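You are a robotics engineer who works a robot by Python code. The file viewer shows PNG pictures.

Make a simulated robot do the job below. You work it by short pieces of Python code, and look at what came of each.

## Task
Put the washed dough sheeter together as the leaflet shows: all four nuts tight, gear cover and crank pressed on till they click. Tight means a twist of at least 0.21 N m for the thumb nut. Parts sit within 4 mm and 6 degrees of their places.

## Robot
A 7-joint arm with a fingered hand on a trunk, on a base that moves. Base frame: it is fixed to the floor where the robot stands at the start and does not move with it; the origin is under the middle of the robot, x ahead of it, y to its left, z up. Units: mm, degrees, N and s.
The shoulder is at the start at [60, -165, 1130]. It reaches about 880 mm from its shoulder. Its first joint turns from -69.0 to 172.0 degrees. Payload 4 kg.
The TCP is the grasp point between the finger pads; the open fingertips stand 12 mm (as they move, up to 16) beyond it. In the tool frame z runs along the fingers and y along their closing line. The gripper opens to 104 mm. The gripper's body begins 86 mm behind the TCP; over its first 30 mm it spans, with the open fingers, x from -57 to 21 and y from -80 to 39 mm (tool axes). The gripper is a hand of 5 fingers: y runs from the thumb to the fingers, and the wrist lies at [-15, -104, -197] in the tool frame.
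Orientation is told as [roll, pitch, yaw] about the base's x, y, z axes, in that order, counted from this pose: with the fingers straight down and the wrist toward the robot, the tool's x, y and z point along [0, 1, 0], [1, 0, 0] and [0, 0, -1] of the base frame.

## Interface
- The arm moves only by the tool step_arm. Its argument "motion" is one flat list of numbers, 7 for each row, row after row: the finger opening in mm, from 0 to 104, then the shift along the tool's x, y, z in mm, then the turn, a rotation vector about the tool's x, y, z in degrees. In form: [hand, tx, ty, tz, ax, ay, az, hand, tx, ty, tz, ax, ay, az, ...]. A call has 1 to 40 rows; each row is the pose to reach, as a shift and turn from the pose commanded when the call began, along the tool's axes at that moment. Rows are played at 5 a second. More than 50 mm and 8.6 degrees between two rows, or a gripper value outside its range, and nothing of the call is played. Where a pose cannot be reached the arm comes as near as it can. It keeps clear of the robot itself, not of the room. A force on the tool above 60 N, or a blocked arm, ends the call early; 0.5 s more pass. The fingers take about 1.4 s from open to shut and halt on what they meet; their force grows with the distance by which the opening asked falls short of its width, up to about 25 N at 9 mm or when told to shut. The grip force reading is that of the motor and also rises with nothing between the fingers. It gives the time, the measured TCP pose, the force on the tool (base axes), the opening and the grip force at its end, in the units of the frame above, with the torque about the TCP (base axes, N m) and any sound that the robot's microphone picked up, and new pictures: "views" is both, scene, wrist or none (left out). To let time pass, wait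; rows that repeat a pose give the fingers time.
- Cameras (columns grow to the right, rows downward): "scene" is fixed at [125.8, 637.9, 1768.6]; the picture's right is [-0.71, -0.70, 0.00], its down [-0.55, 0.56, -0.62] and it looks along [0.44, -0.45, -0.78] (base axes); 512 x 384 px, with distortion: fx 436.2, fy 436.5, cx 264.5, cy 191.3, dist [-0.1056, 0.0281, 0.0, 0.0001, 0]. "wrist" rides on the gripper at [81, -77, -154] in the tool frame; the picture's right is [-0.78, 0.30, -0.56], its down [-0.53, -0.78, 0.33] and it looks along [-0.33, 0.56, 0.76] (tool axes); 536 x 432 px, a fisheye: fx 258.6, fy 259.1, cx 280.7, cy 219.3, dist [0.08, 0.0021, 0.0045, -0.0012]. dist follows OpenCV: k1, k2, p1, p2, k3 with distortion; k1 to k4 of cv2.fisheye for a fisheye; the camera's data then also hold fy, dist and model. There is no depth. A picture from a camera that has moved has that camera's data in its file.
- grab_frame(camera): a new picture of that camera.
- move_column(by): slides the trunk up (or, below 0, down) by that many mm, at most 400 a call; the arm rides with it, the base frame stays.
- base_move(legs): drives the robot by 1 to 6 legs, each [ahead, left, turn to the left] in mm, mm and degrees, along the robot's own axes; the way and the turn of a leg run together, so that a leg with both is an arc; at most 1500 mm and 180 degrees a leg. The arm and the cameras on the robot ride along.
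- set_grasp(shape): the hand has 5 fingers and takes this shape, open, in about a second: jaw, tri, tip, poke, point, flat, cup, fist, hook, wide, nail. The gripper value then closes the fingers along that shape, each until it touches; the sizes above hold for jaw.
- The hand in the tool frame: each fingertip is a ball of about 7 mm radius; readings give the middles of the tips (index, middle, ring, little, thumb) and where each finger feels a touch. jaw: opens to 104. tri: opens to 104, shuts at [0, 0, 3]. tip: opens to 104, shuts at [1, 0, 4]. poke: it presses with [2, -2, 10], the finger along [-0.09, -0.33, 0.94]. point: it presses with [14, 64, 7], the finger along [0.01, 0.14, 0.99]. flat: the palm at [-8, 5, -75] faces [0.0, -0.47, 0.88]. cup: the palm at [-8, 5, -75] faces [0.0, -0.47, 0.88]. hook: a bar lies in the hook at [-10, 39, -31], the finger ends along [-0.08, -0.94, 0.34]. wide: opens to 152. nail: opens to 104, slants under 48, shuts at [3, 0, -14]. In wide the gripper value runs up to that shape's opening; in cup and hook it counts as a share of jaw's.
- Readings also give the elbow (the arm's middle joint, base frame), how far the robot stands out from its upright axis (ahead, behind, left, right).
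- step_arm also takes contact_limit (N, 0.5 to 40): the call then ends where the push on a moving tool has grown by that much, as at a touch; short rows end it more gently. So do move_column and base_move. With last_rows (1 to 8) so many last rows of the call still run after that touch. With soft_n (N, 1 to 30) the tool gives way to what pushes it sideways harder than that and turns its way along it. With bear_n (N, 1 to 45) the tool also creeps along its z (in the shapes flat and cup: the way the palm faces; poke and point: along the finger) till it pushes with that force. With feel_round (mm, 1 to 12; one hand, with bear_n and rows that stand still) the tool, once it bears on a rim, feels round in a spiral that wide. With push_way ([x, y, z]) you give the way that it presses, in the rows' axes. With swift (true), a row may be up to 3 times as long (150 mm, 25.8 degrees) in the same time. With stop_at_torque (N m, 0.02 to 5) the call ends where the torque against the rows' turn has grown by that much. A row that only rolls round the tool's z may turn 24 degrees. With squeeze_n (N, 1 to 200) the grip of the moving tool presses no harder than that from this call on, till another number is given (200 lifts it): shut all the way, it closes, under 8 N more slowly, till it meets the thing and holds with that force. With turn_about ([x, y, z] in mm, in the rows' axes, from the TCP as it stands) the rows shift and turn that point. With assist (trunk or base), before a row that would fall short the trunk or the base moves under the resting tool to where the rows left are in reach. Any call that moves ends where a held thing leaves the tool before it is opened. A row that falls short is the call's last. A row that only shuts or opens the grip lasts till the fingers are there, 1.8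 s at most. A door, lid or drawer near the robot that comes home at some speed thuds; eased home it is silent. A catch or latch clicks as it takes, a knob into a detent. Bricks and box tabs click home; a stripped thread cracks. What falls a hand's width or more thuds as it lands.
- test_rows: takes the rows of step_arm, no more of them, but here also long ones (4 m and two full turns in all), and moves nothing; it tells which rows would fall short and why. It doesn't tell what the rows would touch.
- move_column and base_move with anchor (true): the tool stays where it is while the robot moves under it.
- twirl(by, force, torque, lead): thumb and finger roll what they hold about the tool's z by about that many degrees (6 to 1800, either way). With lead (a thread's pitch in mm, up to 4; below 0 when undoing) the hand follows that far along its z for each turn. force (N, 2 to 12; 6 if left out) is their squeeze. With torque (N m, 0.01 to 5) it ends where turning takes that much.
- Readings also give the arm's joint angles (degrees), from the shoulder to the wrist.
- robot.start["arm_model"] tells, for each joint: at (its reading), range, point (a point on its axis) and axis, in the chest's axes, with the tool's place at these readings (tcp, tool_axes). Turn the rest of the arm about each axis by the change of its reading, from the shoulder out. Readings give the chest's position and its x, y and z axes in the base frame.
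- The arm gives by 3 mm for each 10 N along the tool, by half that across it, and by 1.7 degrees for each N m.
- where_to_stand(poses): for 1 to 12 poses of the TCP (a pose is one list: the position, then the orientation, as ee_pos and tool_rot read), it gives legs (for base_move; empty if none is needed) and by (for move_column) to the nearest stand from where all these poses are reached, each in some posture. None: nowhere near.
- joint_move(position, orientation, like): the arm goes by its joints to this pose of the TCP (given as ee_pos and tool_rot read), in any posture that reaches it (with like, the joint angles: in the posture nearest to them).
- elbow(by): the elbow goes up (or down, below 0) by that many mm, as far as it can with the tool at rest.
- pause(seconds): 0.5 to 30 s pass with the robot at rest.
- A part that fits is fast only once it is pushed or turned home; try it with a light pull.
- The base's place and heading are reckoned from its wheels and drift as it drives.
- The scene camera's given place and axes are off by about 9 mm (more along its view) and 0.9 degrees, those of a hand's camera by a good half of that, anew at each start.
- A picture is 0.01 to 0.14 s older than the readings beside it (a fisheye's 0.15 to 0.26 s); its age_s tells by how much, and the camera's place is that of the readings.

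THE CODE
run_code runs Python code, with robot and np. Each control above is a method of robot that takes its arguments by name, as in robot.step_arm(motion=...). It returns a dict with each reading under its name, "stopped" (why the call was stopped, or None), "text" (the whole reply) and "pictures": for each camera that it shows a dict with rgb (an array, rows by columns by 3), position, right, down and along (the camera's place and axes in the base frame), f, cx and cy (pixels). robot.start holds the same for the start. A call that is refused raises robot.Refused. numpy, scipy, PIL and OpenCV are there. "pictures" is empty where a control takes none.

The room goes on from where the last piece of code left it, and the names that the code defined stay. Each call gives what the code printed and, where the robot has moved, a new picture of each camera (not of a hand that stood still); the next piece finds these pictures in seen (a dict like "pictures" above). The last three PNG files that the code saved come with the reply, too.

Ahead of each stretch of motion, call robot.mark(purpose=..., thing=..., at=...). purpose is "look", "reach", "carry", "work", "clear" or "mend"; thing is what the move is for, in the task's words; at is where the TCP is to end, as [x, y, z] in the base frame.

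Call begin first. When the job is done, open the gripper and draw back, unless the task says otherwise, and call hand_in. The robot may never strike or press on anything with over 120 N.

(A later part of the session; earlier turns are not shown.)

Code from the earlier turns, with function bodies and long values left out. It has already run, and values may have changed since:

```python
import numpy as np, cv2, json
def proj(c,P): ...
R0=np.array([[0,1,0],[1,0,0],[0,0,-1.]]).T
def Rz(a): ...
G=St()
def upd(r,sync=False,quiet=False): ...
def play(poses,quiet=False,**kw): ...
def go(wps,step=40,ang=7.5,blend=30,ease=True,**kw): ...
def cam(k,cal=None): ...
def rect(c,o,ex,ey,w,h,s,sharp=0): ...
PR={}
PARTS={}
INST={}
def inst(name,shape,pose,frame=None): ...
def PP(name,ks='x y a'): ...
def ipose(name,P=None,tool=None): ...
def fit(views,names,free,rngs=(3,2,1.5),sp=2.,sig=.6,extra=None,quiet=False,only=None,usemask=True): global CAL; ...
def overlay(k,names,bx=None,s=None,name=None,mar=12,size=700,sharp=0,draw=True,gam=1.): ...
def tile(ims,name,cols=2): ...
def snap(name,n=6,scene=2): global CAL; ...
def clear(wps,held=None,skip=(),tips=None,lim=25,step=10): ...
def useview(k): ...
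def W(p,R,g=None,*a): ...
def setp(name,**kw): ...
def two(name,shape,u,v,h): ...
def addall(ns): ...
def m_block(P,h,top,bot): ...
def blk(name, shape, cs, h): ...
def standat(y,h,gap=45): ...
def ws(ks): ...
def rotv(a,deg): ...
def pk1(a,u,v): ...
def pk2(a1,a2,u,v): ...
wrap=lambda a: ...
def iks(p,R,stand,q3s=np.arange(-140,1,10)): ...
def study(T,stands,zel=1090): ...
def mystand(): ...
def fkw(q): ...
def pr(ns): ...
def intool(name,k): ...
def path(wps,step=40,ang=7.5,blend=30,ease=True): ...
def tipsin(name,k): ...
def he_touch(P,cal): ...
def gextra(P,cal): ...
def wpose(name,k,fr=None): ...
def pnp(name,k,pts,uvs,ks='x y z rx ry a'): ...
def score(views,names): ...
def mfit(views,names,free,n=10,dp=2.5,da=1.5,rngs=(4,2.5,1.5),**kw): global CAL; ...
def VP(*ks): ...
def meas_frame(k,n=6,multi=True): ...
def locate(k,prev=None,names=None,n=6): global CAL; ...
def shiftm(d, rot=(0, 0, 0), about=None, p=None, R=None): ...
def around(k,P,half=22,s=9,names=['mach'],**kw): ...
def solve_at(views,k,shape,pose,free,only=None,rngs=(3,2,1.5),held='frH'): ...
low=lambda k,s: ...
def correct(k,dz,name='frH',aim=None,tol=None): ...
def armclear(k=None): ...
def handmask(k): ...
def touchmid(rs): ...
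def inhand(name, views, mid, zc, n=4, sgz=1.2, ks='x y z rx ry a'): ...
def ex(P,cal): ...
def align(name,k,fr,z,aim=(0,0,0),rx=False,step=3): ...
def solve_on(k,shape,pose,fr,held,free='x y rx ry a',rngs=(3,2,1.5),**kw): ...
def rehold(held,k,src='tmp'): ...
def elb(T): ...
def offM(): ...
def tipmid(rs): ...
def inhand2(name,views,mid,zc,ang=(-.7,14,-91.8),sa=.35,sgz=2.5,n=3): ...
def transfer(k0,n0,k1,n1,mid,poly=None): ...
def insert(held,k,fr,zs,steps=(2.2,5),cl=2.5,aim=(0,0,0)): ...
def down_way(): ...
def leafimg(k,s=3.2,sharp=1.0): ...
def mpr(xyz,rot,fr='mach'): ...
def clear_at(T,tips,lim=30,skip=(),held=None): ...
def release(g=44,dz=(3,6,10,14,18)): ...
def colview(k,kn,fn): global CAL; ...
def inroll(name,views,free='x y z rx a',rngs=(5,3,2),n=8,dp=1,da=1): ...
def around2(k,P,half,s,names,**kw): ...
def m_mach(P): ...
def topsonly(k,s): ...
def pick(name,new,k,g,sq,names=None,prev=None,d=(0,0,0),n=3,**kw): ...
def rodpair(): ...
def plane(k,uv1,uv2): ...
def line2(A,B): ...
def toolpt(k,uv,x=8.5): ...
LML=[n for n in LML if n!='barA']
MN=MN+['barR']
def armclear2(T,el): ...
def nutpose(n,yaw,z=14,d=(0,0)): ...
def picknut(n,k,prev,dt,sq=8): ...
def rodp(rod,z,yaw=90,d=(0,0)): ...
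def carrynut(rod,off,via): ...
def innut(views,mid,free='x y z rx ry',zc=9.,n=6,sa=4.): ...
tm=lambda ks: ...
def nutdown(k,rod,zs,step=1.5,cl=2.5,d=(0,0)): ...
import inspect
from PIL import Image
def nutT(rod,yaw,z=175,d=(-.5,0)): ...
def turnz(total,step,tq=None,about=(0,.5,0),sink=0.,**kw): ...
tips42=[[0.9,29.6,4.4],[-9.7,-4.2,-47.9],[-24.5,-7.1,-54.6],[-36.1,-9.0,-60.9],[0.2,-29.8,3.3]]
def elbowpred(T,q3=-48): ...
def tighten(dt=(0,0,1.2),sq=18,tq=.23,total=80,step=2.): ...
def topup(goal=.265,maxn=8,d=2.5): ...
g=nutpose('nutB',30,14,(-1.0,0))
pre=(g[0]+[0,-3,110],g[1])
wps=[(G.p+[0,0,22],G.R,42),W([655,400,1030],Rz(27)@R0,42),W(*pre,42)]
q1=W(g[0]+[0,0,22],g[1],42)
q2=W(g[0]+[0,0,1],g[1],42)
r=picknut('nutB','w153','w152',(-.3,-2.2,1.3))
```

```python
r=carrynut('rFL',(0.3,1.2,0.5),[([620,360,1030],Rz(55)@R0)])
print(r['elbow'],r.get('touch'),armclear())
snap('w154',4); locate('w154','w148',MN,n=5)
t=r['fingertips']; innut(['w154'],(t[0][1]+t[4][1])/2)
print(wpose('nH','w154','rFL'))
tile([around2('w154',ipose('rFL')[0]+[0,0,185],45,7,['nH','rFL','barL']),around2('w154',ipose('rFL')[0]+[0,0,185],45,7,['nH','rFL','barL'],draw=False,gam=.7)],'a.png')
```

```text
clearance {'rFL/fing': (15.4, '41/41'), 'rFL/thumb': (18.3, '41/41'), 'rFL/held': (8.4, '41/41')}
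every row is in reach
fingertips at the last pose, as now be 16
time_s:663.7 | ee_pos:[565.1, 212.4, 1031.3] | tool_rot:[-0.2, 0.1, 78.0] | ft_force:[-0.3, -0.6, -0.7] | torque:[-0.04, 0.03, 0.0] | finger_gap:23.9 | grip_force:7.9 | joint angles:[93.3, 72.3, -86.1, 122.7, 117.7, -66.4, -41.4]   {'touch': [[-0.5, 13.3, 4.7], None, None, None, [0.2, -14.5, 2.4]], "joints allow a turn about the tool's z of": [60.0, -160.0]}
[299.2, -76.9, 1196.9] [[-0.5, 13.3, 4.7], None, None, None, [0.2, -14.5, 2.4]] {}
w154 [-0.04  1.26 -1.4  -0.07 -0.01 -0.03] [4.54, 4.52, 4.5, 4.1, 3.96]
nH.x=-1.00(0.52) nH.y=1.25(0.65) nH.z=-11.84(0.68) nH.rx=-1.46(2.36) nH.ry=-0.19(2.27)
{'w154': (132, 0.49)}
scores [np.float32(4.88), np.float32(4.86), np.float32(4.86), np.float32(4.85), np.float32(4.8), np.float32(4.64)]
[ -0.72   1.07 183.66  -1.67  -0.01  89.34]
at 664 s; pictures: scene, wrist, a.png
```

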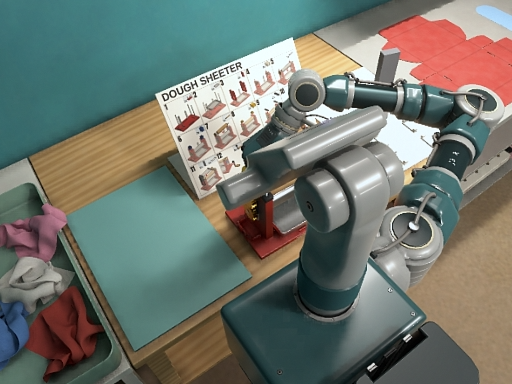

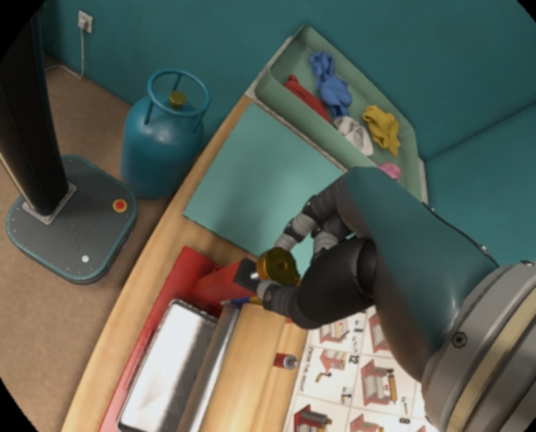

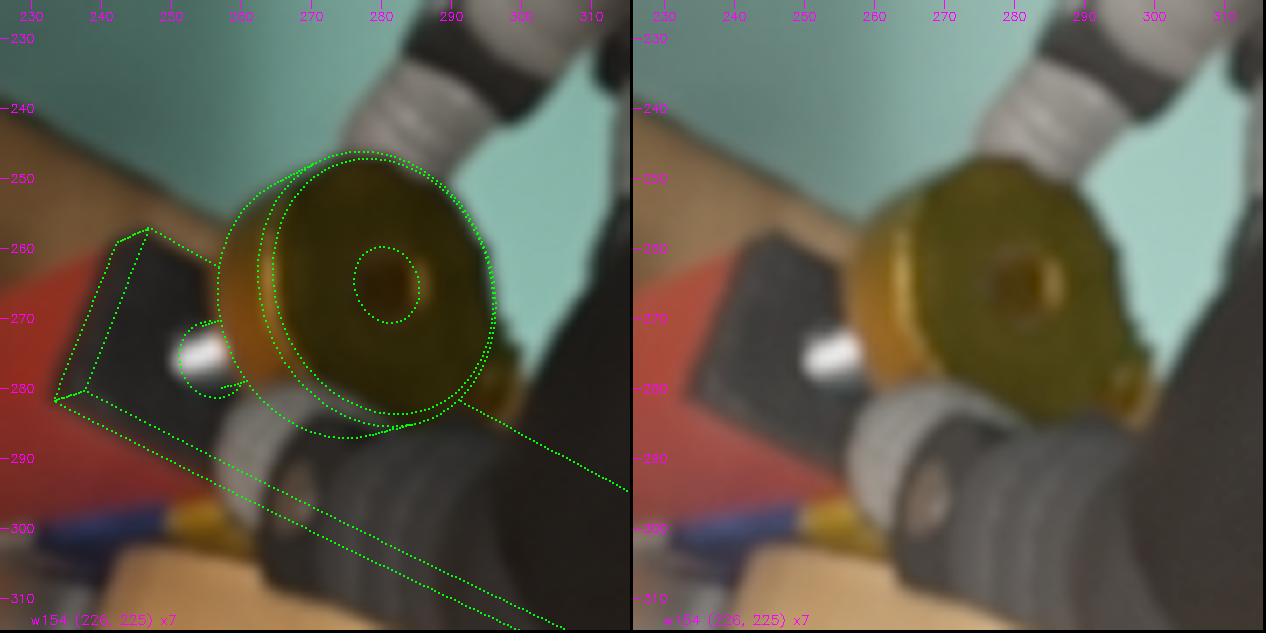

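```python
setp('nH',x=-.4,y=.6,z=-13.0,rx=0,ry=0)
r=nutdown('w154','rFL',(180.5,159),step=1.4,cl=3.)
snap('w155',4); locate('w155','w154',MN,n=3)
t=r['fingertips']; print(t,r.get('touch')); print(wpose('nH','w155','rFL'),intool('rFL','w155'))
tile([around2('w155',ipose('rFL')[0]+[0,0,175],45,7,['nH','rFL','barL']),around2('w155',ipose('rFL')[0]+[0,0,175],45,7,['nH','rFL','barL'],draw=False,gam=.7)],'a.png')
```

```text
offset [ 1.4   3.17 -1.31] [-0.22 -0.17 -0.66]
time_s:665.6 | ee_pos:[562.9, 210.2, 1025.4] | tool_rot:[0.2, -0.1, 78.5] | ft_force:[1.1, 0.1, -0.8] | torque:[0.0, 0.01, 0.0] | finger_gap:23.9 | grip_force:7.9 | joint angles:[92.2, 72.6, -86.2, 122.4, 118.0, -66.2, -42.8] | STOP: stopped in row 7: the force on the tool changed by as much as was asked; the commanded pose now lies on the row's line, as far along as the tool got {'touch': [[-0.1, 14.5, 4.5], None, None, None, [0.8, -14.8, 3.4]], "joints allow a turn about the tool's z of": [60.0, -160.0], 'stopped in row 7': "the force on the tool changed by as much as was asked; the commanded pose now lies on the row's line, as far along as the tool got"}
w155 [ 0.88  1.85 -0.92 -0.05 -0.01 -0.04] [4.61, 4.61, 3.6]
[[0.9, 18.1, 3.8], [-8.0, -1.8, -59.4], [-24.5, -4.8, -66.1], [-36.7, -5.8, -71.1], [-0.6, -20.2, 2.9]] [[-0.1, 14.5, 4.5], None, None, None, [0.8, -14.8, 3.4]]
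[ -0.88  -0.23 176.5    0.2   -0.06  89.83] [  -0.36   -0.89 -189.5    -0.06   -0.2   -89.83]
at 666 s; pictures: scene, wrist, a.png
```

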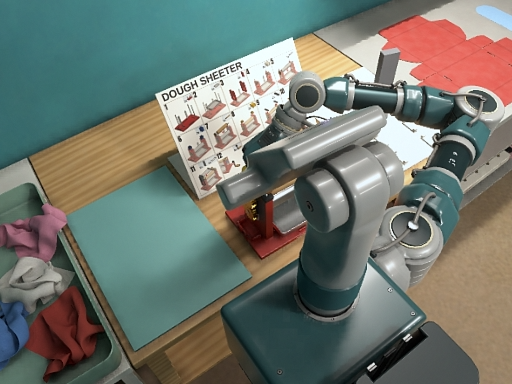

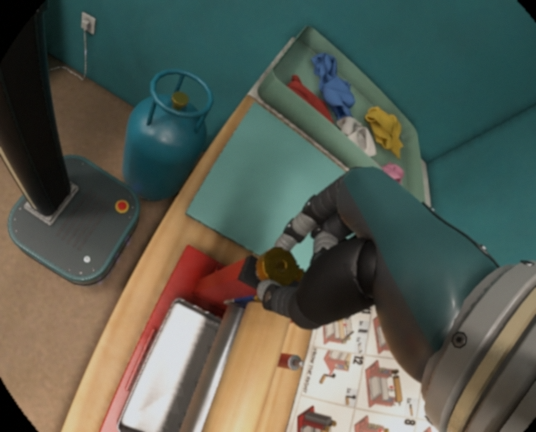

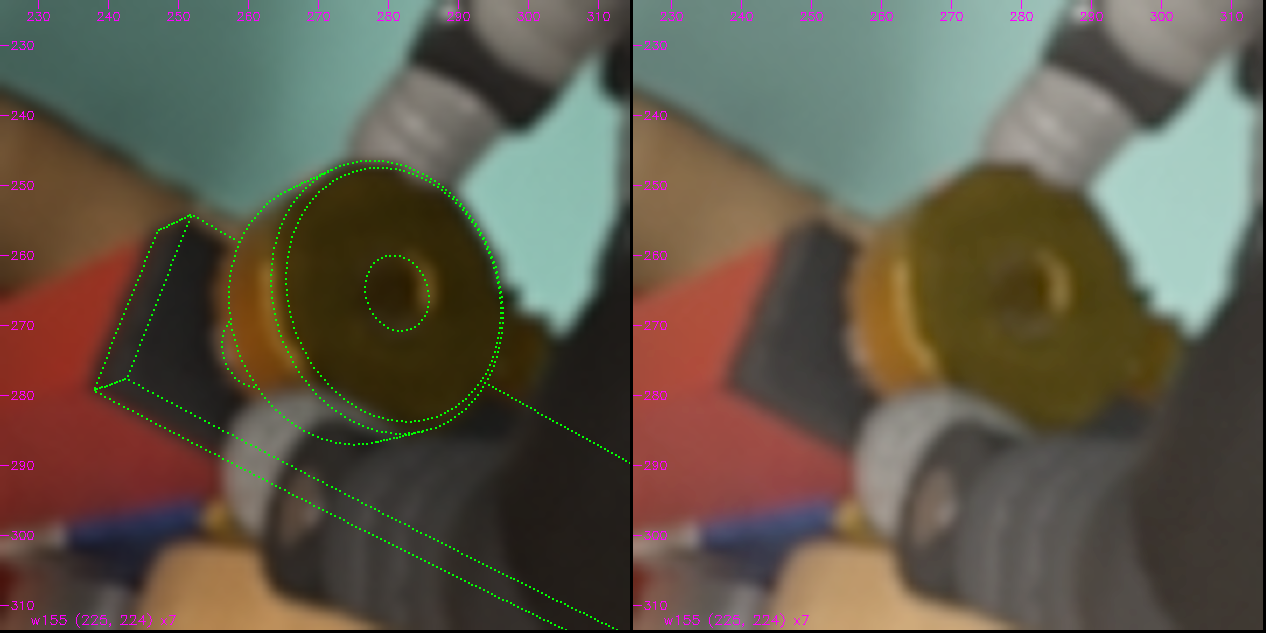

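```python
fit(['w155'],['nH'],PP('nH','x y'),rngs=(3,2)); print(wpose('nH','w155','rFL'))
r=nutdown('w155','rFL',(177,159),step=1.3,cl=3.)
snap('w156',4); locate('w156','w155',MN,n=3)
t=r['fingertips']; print(t,r.get('touch')); print(wpose('nH','w156','rFL'),intool('rFL','w156'))
tile([around2('w156',ipose('rFL')[0]+[0,0,175],45,7,['nH','rFL','barL']),around2('w156',ipose('rFL')[0]+[0,0,175],45,7,['nH','rFL','barL'],draw=False,gam=.7)],'a.png')
```

```text
nH.x=-0.22(0.28) nH.y=0.03(0.34)
{'w155': (115, 0.55)}
[ -0.31  -0.05 176.5    0.2   -0.06  89.83]
offset [ 0.99  2.29 -1.95] [-0.04  0.   -0.07]
time_s:668.5 | ee_pos:[564.8, 210.9, 1013.8] | tool_rot:[-0.2, 0.0, 78.4] | ft_force:[2.6, -0.3, -0.4] | torque:[0.01, -0.01, 0.0] | finger_gap:24.5 | grip_force:8.0 | joint angles:[90.9, 72.7, -86.7, 122.8, 116.5, -64.9, -43.3] | STOP: stopped in row 12: the force on the tool changed by as much as was asked; the commanded pose now lies on the row's line, as far along as the tool got {'touch': [[-0.3, 14.3, 4.1], None, None, None, [1.5, -14.5, 2.9]], "joints allow a turn about the tool's z of": [60.0, -160.0], 'stopped in row 12': "the force on the tool changed by as much as was asked; the commanded pose now lies on the row's line, as far along as the tool got"}
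w156 [-0.01  1.1  -0.82 -0.13  0.01  0.  ] [4.6, 4.48, 3.99]
[[-0.6, 18.7, 3.5], [-8.0, -1.8, -59.4], [-24.5, -4.8, -66.1], [-36.7, -5.8, -71.1], [-0.6, -20.2, 2.9]] [[-0.3, 14.3, 4.1], None, None, None, [1.5, -14.5, 2.9]]
[  0.57  -0.16 165.37  -0.19   0.1   89.85] [   0.23    1.13 -178.37    0.1     0.19  -89.85]
at 669 s; pictures: scene, wrist, a.png
```

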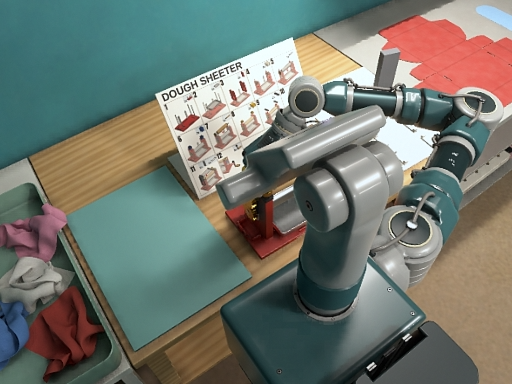

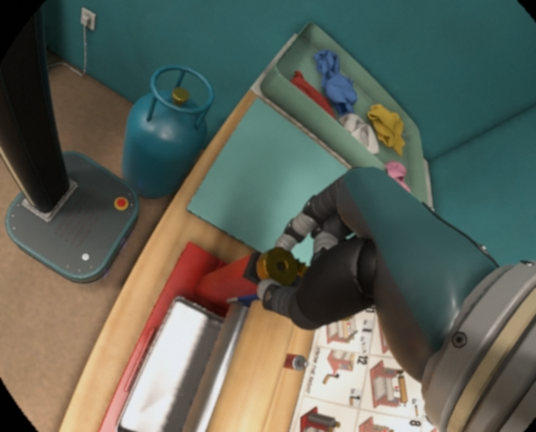

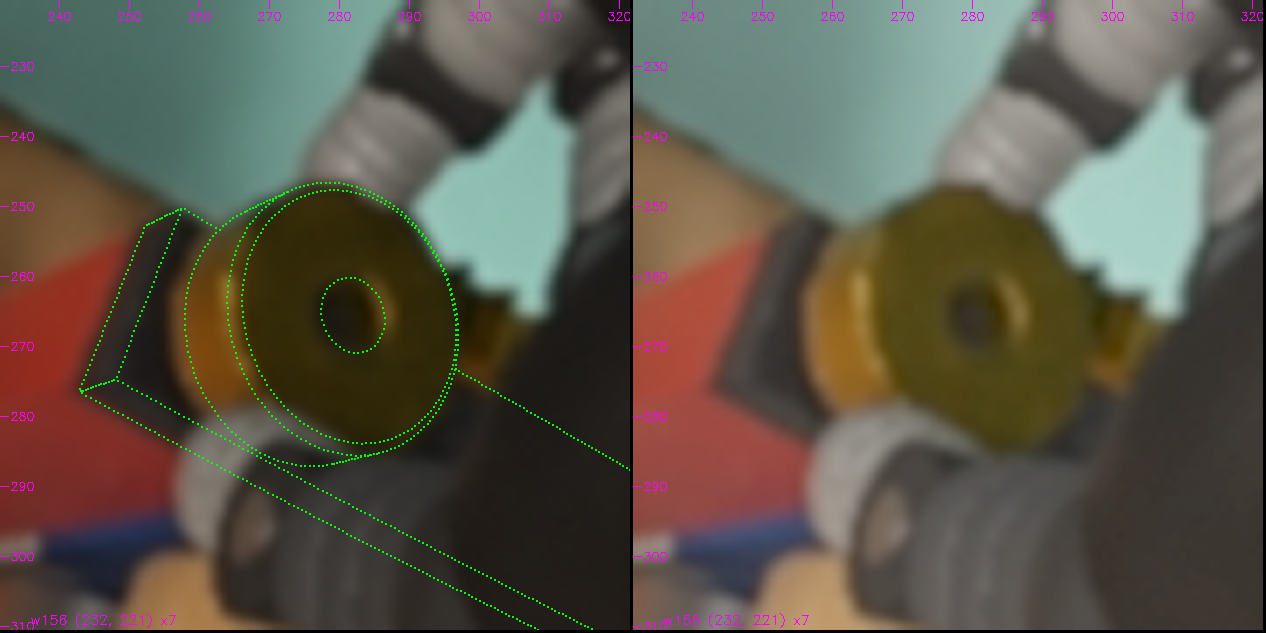

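```python
inst('nFL','nut',[0,0,166,0,0,0],'rFL'); G.scene=[n for n in G.scene if n!='nH']+['nFL']
robot.mark(purpose='work',thing='thumb nut',at=list(map(float,G.p-[0,0,4])))
r=upd(robot.twirl(by=1150,force=8,torque=0.08,lead=1.25),sync=True)
snap('w157',4); locate('w157','w156',MN,n=3); mfit(['w157'],['nFL'],['nFL.z'],n=4,dp=2); print(intool('rFL','w157'))
tile([around2('w157',ipose('rFL')[0]+[0,0,175],45,7,['nFL','rFL','barL']),around2('w157',ipose('rFL')[0]+[0,0,175],45,7,['nFL'],draw=False,gam=.7)],'a.png')
```

```text
time_s:710.4 | ee_pos:[564.5, 210.3, 1010.4] | tool_rot:[-0.1, -0.2, 78.6] | ft_force:[0.3, -1.2, -0.4] | torque:[0.03, 0.0, -0.05] | finger_gap:34.5 | grip_force:0.1 | joint angles:[90.4, 72.7, -86.8, 122.8, 116.4, -64.6, -43.7] | STOP: the twist at the wrist rose to the torque asked for {'fingers rolled': 896.0, 'strokes': 21}
w157 [-0.48  1.53 -0.75 -0.19  0.01  0.01] [4.53, 4.26, 3.83]
nFL.z=162.41(0.40)
{'w157': (151, 0.67)}
scores [np.float32(4.0), np.float32(3.99), np.float32(3.99), np.float32(2.83)]
[  -0.03    0.01 -175.46    0.02    0.1   -90.02]
at 710 s; pictures: scene, wrist, a.png
```

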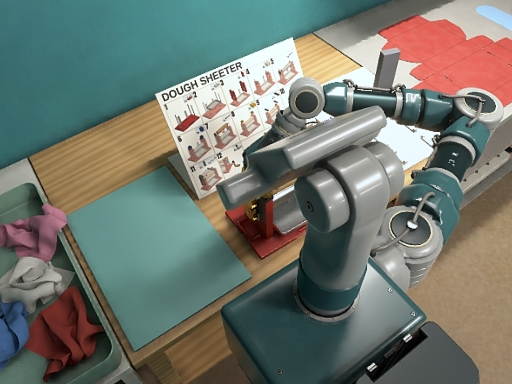

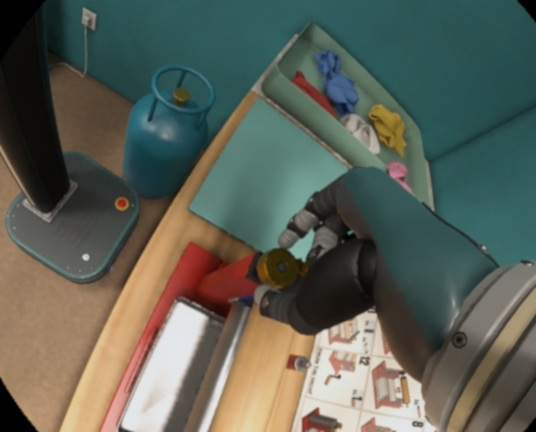

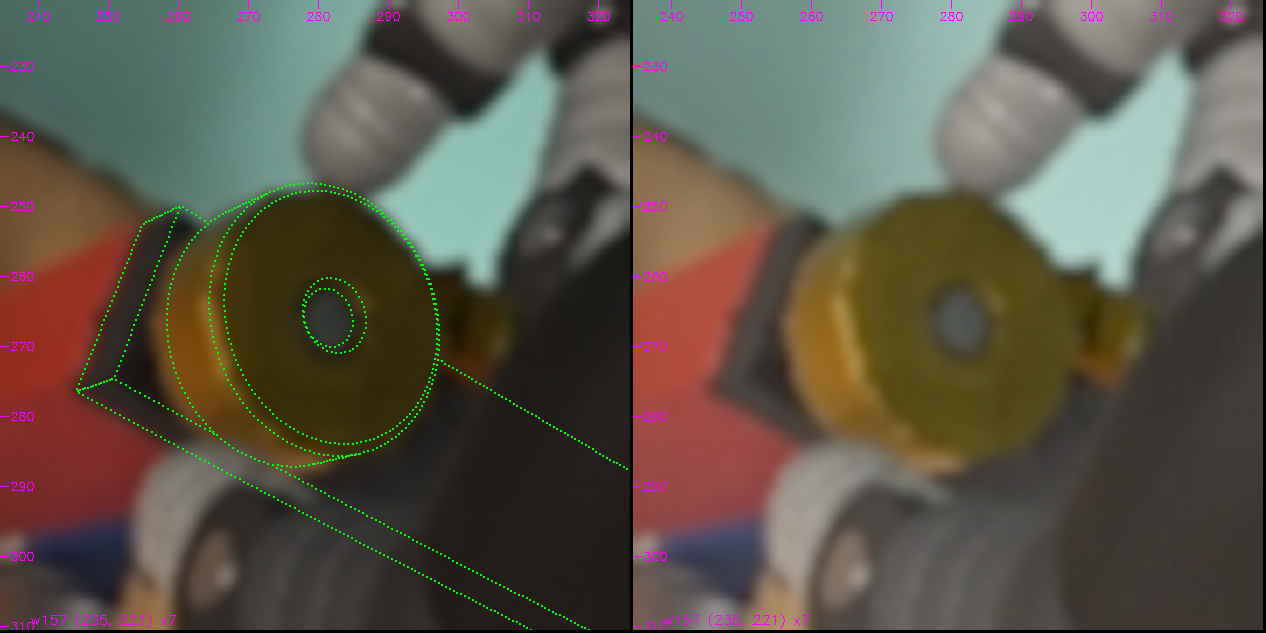

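```python
a=G.p+G.R@np.array([0,0,0.])
ps=[(a,G.R@Rz(-t),38) for t in(8,16,24)]
r=play(ps,quiet=True)
r=tighten((-1.4,-.3,.3),sq=18,tq=.28,total=80,step=2.)
```

```text
time_s:713.3 | ee_pos:[564.7, 209.6, 1010.7] | tool_rot:[-0.3, 0.0, 102.7] | ft_force:[0.9, 0.6, -0.1] | torque:[0.0, -0.01, -0.05] | finger_gap:23.6 | grip_force:18.3 | joint angles:[88.1, 65.6, -84.4, 114.8, 124.1, -77.5, -66.4]   {'mean force': [0.99, 0.86, -0.42], 'touch': [[1.7, 14.2, 3.9], None, None, None, [0.7, -13.6, 3.2]], "joints allow a turn about the tool's z of": [90.0, -140.0]}
[-0.3, 18.0, 4.2] [0.6, -18.9, 3.0] [-1.15  0.62  0.43]
time_s:718.5 | ee_pos:[564.7, 211.3, 1010.0] | tool_rot:[0.2, -0.3, 76.7] | ft_force:[2.0, -0.7, 1.0] | torque:[-0.06, -0.02, 0.28] | finger_gap:22.1 | grip_force:17.6 | joint angles:[88.1, 73.1, -85.0, 123.2, 115.0, -63.9, -41.8] | STOP: stopped in row 14: the torque grew by the amount asked; the commanded pose is now the measured one {'touch': [[-0.3, 13.5, 2.0], None, None, None, [0.3, -14.0, 3.8]], "joints allow a turn about the tool's z of": [60.0, -160.0], 'stopped in row 14': 'the torque grew by the amount asked; the commanded pose is now the measured one'}
[-0.5, 17.6, 2.9] [0.0, -19.2, 2.5] [-2.1  -0.22 -1.01]
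at 718 s; pictures: scene, wrist
```

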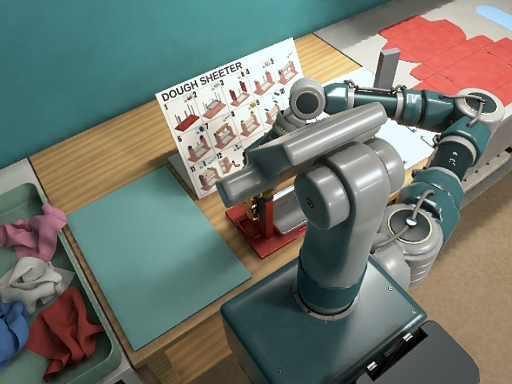

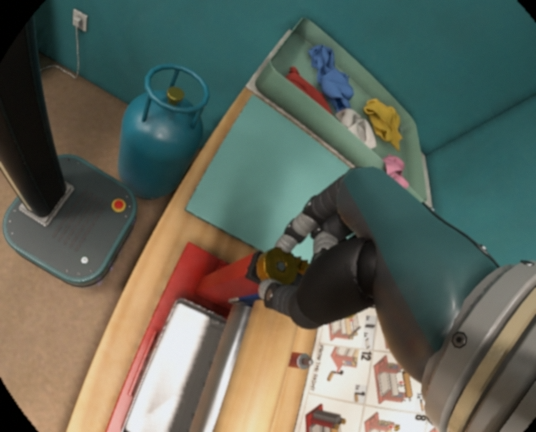

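```python
r=turnz(5,1.7)
PR['nFL.z']=162.; MN.append('nFL')
im=leafimg('w35'); print(im.shape)
Image.fromarray(im[560:,:]).resize((1350,404)).save('a.png')
im2=leafimg('w2'); Image.fromarray(im2[560:,:]).save('b.png')
```

```text
time_s:719.3 | ee_pos:[564.6, 211.3, 1010.0] | tool_rot:[0.3, -0.1, 72.1] | ft_force:[1.1, 1.5, -1.1] | torque:[-0.01, 0.0, 0.33] | finger_gap:22.2 | grip_force:16.7 | joint angles:[88.2, 74.3, -85.1, 124.8, 112.4, -61.9, -36.4]   {'touch': [[-1.2, 13.1, 3.0], None, None, None, [-0.3, -14.3, 3.0]], "joints allow a turn about the tool's z of": [50.0, -170.0]}
(964, 1350, 3)
at 719 s; pictures: scene, wrist, a.png, b.png
```

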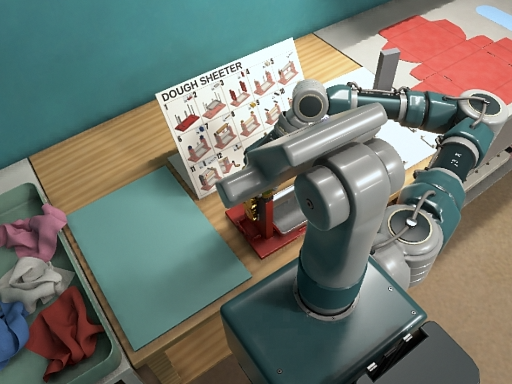

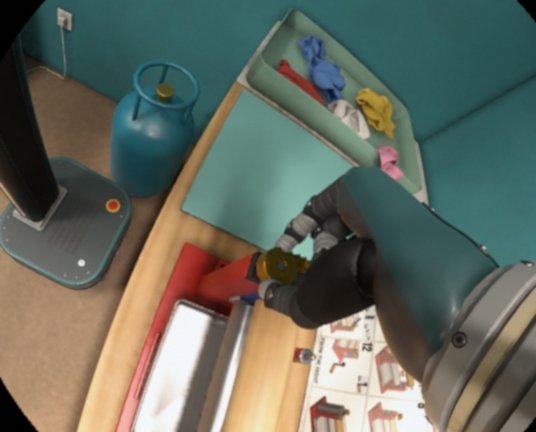

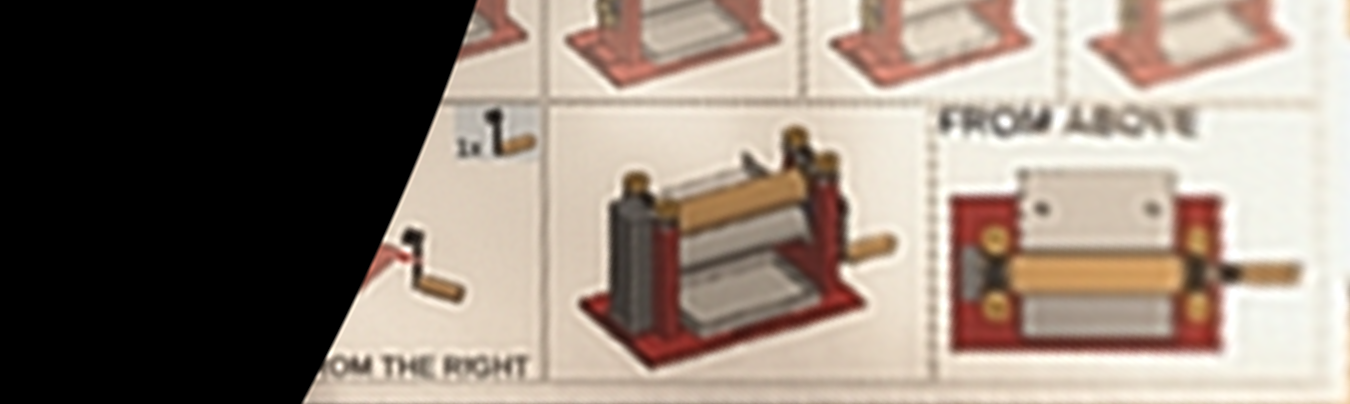

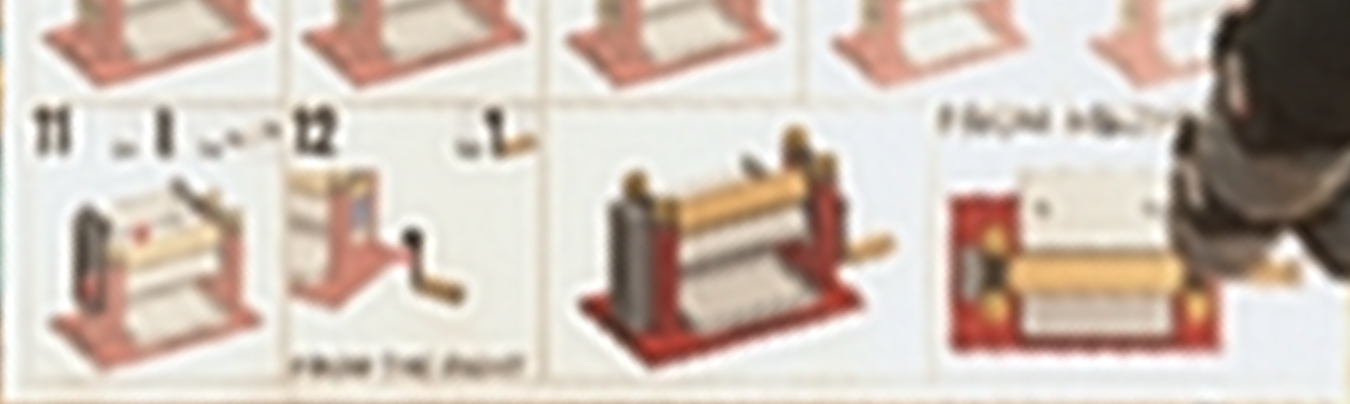

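```python
p,R=ipose('leaf')
def leafpt(u,v): return p+R@[0,PR['lw'],PR['lh']]-R[:,1]*u/3.2-R[:,2]*v/3.2
out=[]
for k,c in G.views.items():
    if not k.startswith('w'): continue
    try:
        cc=cam(k); P=np.array([leafpt(150,800),leafpt(180,800),leafpt(150,830)]); q=proj(cc,P)
        if 20<q[0,0]<516 and 20<q[0,1]<412: out.append((round(float(np.sqrt(abs(np.cross(q[1]-q[0],q[2]-q[0])))),1),k,np.round(q[0])))
    except Exception as e: pass
out.sort(key=lambda x:-x[0]); print(out[:30])
```

```text
[(8.6, 'w12', array([248.,  28.])), (8.5, 'w11', array([247.,  33.])), (8.3, 'w72', array([243.,  49.])), (8.3, 'w73', array([243.,  49.])), (8.2, 'w10', array([238.,  46.])), (7.7, 'w46', array([247., 109.])), (7.4, 'w13', array([222.,  73.])), (7.4, 'w71', array([227.,  75.])), (7.3, 'w93', array([211.,  79.])), (7.3, 'w94', array([212.,  78.])), (7.0, 'w125', array([431., 266.])), (7.0, 'w126', array([434., 267.])), (6.9, 'w92', array([203.,  91.])), (6.5, 'w63', array([333., 319.])), (6.5, 'w79', array([360., 318.])), (6.5, 'w109', array([462., 384.])), (6.5, 'w110', array([463., 384.])), (6.3, 'w64', array([328., 319.])), (6.3, 'w65', array([328., 319.])), (6.3, 'w124', array([386., 278.])), (6.2, 'w80', array([352., 319.])), (6.2, 'w91', array([198., 107.])), (6.2, 'w111', array([434., 384.])), (6.2, 'w153', array([472., 378.])), (6.1, 'w70', array([204., 113.])), (6.1, 'w152', array([469., 380.])), (6.0, 'w100', array([341., 327.])), (6.0, 'w108', array([421., 381.])), (6.0, 'w149', array([315., 309.])), (6.0, 'w150', array([316., 310.]))]
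at 719 s; pictures: none, as the robot has not moved
```

```python
def panel(k,u0=20,u1=560,v0=655,v1=945,s=6.,sharp=1.0):
    return rect(cam(k),leafpt(u0,v0),-R[:,1],-R[:,2],(u1-u0)/3.2,(v1-v0)/3.2,s,sharp)
p,R=ipose('leaf')
tile([panel(k,s=4.4) for k in('w12','w72','w46','w13','w93','w63','w149','w150')],'a.png',2)
```

```text
at 719 s; pictures: a.png
```

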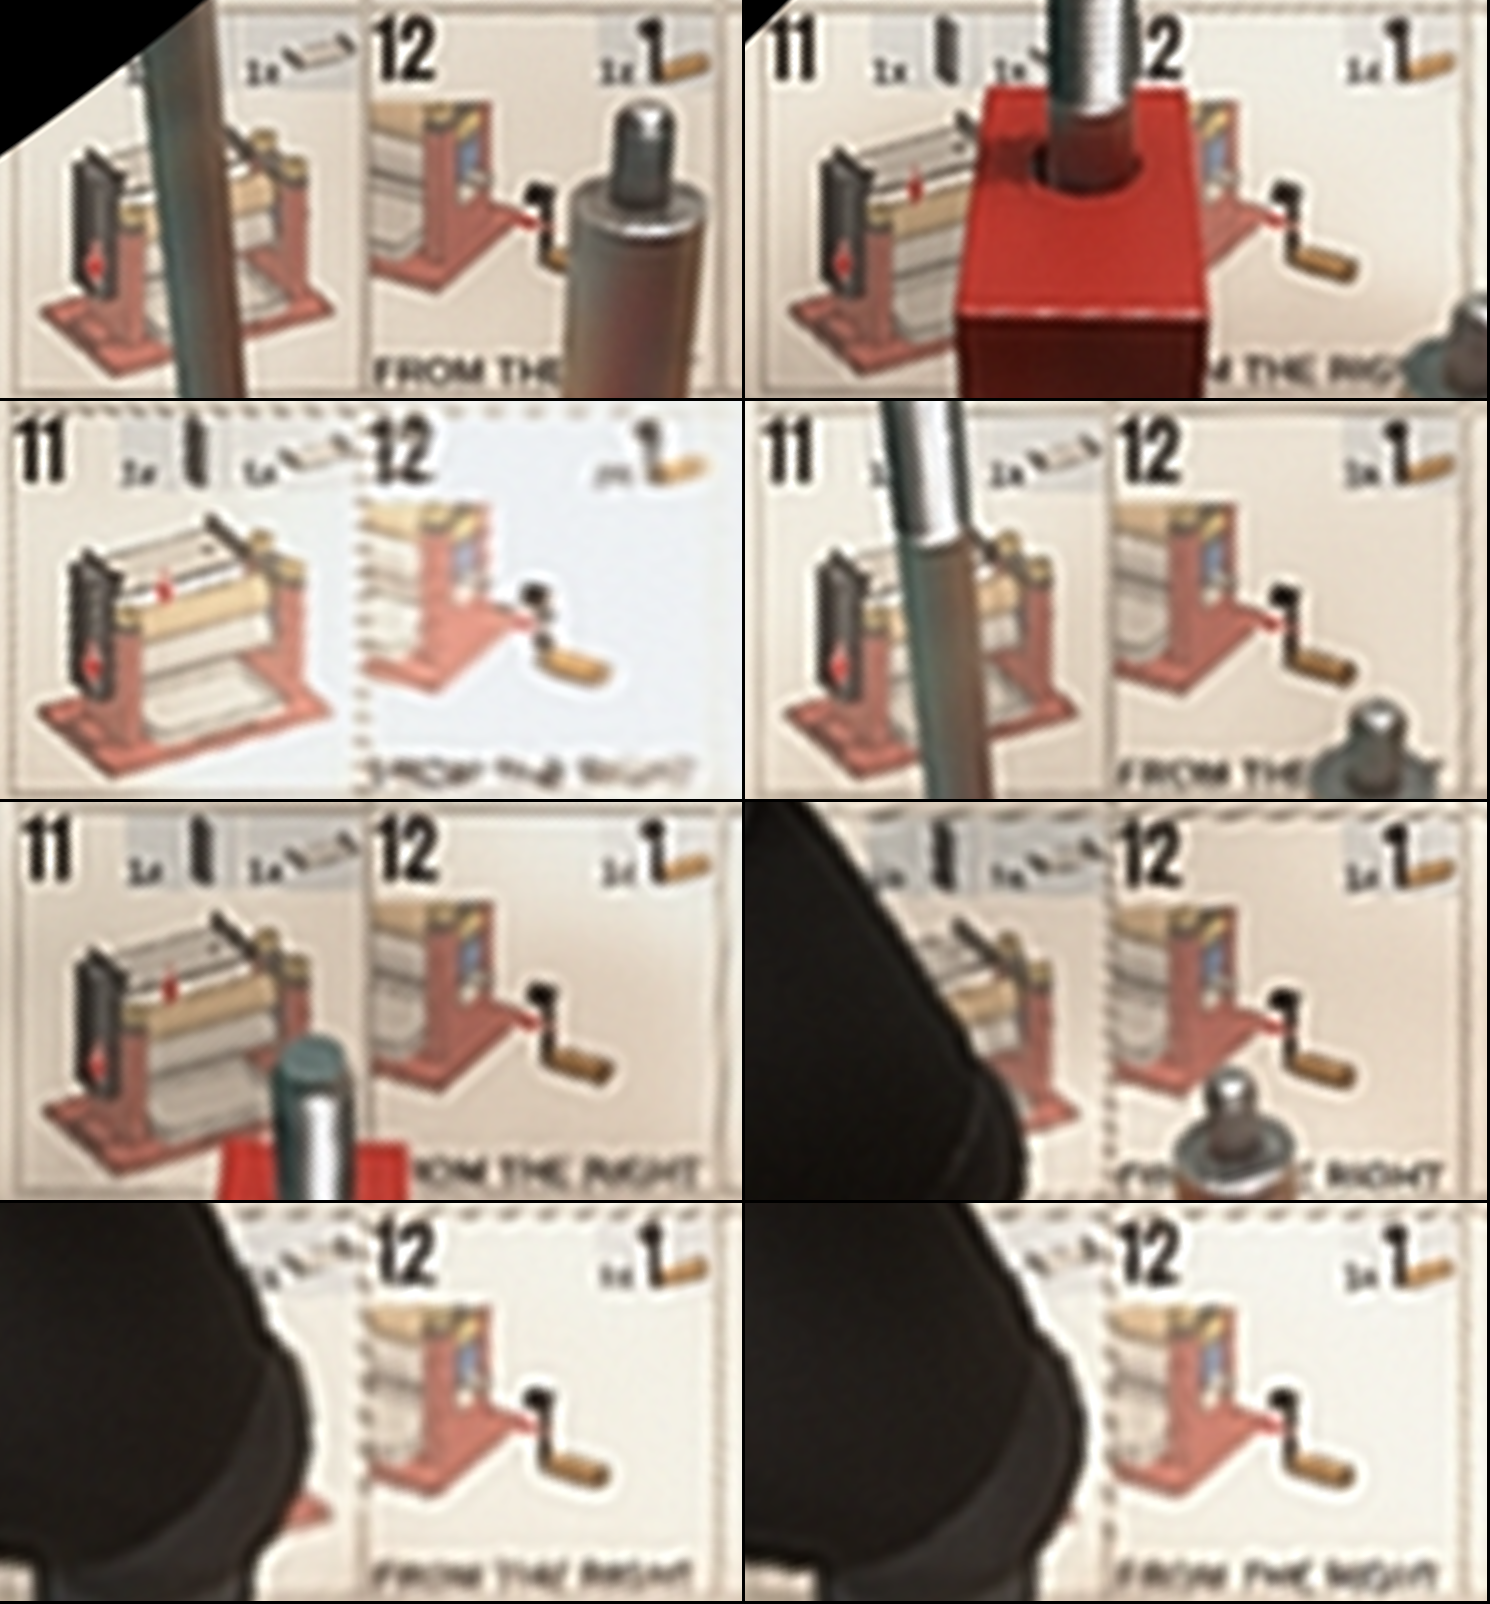

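```python
def bestviews(P,n=14,mar=25):
    out=[]
    for k,c in G.views.items():
        if not k.startswith('w'): continue
        try:
            cc=cam(k); q=proj(cc,np.array([P],float))[0]; d=np.linalg.norm(cc['position']-P)
            if mar<q[0]<536-mar and mar<q[1]<432-mar and (P-cc['position'])@cc['along']>0 and not(q[0]>285 and q[1]>165+max(0,(q[0]-380))*.65 and q[1]<300+(q[0]-280)*.6): out.append((round(float(d)),k,tuple(np.round(q).astype(int)),tuple(np.round(cc['position']).astype(int))))
        except Exception as e: pass
    out.sort(); return out[:n]
for a in bestviews(np.array([630,-450,838.]),24): print(a)
```

```text
(522, 'w3', (np.int64(322), np.int64(359)), (np.int64(628), np.int64(-96), np.int64(1222)))
(626, 'w130', (np.int64(342), np.int64(156)), (np.int64(648), np.int64(84), np.int64(1166)))
(645, 'w36', (np.int64(284), np.int64(291)), (np.int64(554), np.int64(158), np.int64(1041)))
(673, 'w35', (np.int64(257), np.int64(282)), (np.int64(552), np.int64(157), np.int64(1119)))
(712, 'w34', (np.int64(230), np.int64(273)), (np.int64(552), np.int64(156), np.int64(1204)))
(719, 'w32', (np.int64(224), np.int64(272)), (np.int64(551), np.int64(155), np.int64(1217)))
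(720, 'w33', (np.int64(226), np.int64(271)), (np.int64(552), np.int64(156), np.int64(1219)))
(723, 'w31', (np.int64(224), np.int64(272)), (np.int64(553), np.int64(157), np.int64(1224)))
(730, 'w30', (np.int64(224), np.int64(272)), (np.int64(545), np.int64(154), np.int64(1240)))
(850, 'w46', (np.int64(300), np.int64(313)), (np.int64(601), np.int64(377), np.int64(1033)))
(899, 'w45', (np.int64(257), np.int64(298)), (np.int64(600), np.int64(373), np.int64(1197)))
(905, 'w44', (np.int64(252), np.int64(300)), (np.int64(597), np.int64(374), np.int64(1212)))
(907, 'w42', (np.int64(250), np.int64(303)), (np.int64(593), np.int64(373), np.int64(1219)))
(907, 'w43', (np.int64(249), np.int64(300)), (np.int64(597), np.int64(373), np.int64(1216)))
(910, 'w41', (np.int64(248), np.int64(299)), (np.int64(597), np.int64(376), np.int64(1220)))
at 719 s; pictures: none, as the robot has not moved
```

```python
rows=[]
for k,c in G.views.items():
    if not k.startswith('w'): continue
    cc=cam(k); P=np.array([630,-450,838.]); q=proj(cc,P[None])[0]; d=np.linalg.norm(cc['position']-P)
    if d<620: rows.append((round(float(d)),k,np.round(q),np.round(cc['position'])))
rows.sort(key=lambda a:a[0])
for a in rows[:40]: print(a)
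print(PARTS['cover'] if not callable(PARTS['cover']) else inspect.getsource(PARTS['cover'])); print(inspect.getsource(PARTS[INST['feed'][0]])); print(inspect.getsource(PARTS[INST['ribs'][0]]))
print(INST['feed'],INST['cover'],[ (a,round(PR[a],1)) for a in PP('feed','x y z a')+PP('cover','x y z a')])
```

```text
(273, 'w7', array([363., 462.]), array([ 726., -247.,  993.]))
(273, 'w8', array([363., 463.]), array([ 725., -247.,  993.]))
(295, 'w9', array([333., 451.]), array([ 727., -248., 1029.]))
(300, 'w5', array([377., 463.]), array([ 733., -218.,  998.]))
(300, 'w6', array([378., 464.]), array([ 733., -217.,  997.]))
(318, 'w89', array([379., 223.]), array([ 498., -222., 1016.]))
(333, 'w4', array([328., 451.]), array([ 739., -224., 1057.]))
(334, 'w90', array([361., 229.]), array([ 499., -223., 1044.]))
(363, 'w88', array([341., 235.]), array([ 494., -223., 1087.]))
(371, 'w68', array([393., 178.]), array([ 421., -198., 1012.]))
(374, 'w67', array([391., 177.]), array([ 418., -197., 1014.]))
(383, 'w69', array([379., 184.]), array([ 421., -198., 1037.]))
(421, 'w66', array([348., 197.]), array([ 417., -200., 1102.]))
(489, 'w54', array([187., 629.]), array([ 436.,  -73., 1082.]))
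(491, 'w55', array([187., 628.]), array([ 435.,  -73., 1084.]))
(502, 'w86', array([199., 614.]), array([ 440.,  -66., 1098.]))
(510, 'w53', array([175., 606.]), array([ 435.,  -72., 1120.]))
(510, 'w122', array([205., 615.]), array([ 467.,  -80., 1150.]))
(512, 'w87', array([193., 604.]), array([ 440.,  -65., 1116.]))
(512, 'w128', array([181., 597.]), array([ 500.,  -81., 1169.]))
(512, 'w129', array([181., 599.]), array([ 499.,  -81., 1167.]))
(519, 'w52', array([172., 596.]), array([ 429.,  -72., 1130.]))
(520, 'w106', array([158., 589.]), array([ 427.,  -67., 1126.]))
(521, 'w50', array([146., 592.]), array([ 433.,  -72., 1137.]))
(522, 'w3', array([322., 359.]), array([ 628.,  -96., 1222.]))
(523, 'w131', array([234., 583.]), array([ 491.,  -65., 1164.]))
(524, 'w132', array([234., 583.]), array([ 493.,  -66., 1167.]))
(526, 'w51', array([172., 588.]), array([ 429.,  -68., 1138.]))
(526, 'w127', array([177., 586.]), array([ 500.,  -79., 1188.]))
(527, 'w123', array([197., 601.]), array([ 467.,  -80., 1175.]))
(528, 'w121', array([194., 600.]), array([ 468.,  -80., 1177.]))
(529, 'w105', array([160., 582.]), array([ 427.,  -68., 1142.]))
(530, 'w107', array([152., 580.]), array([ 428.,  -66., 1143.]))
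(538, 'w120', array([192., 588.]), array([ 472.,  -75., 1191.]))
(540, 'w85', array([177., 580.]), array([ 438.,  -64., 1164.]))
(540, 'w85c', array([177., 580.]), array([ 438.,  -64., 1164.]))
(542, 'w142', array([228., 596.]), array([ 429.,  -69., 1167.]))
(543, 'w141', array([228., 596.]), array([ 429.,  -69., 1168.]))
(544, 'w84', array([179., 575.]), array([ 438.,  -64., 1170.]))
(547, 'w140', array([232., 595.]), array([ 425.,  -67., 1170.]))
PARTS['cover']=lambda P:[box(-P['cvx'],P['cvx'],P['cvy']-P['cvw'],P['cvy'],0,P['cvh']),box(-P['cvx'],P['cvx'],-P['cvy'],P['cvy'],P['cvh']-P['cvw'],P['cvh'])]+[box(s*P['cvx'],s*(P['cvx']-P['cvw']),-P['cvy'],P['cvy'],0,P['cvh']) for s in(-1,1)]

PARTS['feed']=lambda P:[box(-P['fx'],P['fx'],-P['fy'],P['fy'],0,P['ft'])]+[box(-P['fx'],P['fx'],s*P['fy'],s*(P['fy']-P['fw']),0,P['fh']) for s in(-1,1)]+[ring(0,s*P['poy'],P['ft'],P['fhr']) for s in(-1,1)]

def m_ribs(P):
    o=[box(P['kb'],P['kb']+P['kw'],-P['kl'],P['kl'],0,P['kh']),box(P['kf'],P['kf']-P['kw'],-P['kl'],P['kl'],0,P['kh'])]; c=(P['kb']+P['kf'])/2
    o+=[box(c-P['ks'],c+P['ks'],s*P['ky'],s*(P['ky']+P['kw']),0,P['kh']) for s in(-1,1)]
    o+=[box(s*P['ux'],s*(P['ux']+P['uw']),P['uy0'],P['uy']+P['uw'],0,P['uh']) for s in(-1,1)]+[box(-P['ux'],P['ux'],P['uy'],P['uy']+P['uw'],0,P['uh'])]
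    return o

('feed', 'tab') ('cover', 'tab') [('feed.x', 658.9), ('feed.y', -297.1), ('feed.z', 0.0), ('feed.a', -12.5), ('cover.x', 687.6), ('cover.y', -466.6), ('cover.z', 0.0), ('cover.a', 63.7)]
at 719 s; pictures: none, as the robot has not moved
```

```python
Pc=np.array([615,-450,838.])
tile([around2(k,Pc,h,s,['cover','feed'],draw=False,sharp=.8,gam=.7) for k,h,s in(('w3',40,8),('w130',32,10),('w36',32,10),('w88',53,6),('w89',53,6),('w66',53,6))],'a.png',2)
print({k:round(PR[k],1) for k in 'cvx cvy cvw cvh fx fy ft fw fh fhr poy ux uy uy0 uw uh'.split()})
```

```text
{'cvx': 28.8, 'cvy': 12.2, 'cvw': 2.5, 'cvh': 160.0, 'fx': 40.7, 'fy': 84.3, 'ft': 5.0, 'fw': 3.6, 'fh': 22.7, 'fhr': 5.2, 'poy': 60.3, 'ux': 30.9, 'uy': 153.5, 'uy0': 126.7, 'uw': 2.6, 'uh': 7.7}
at 719 s; pictures: a.png
```

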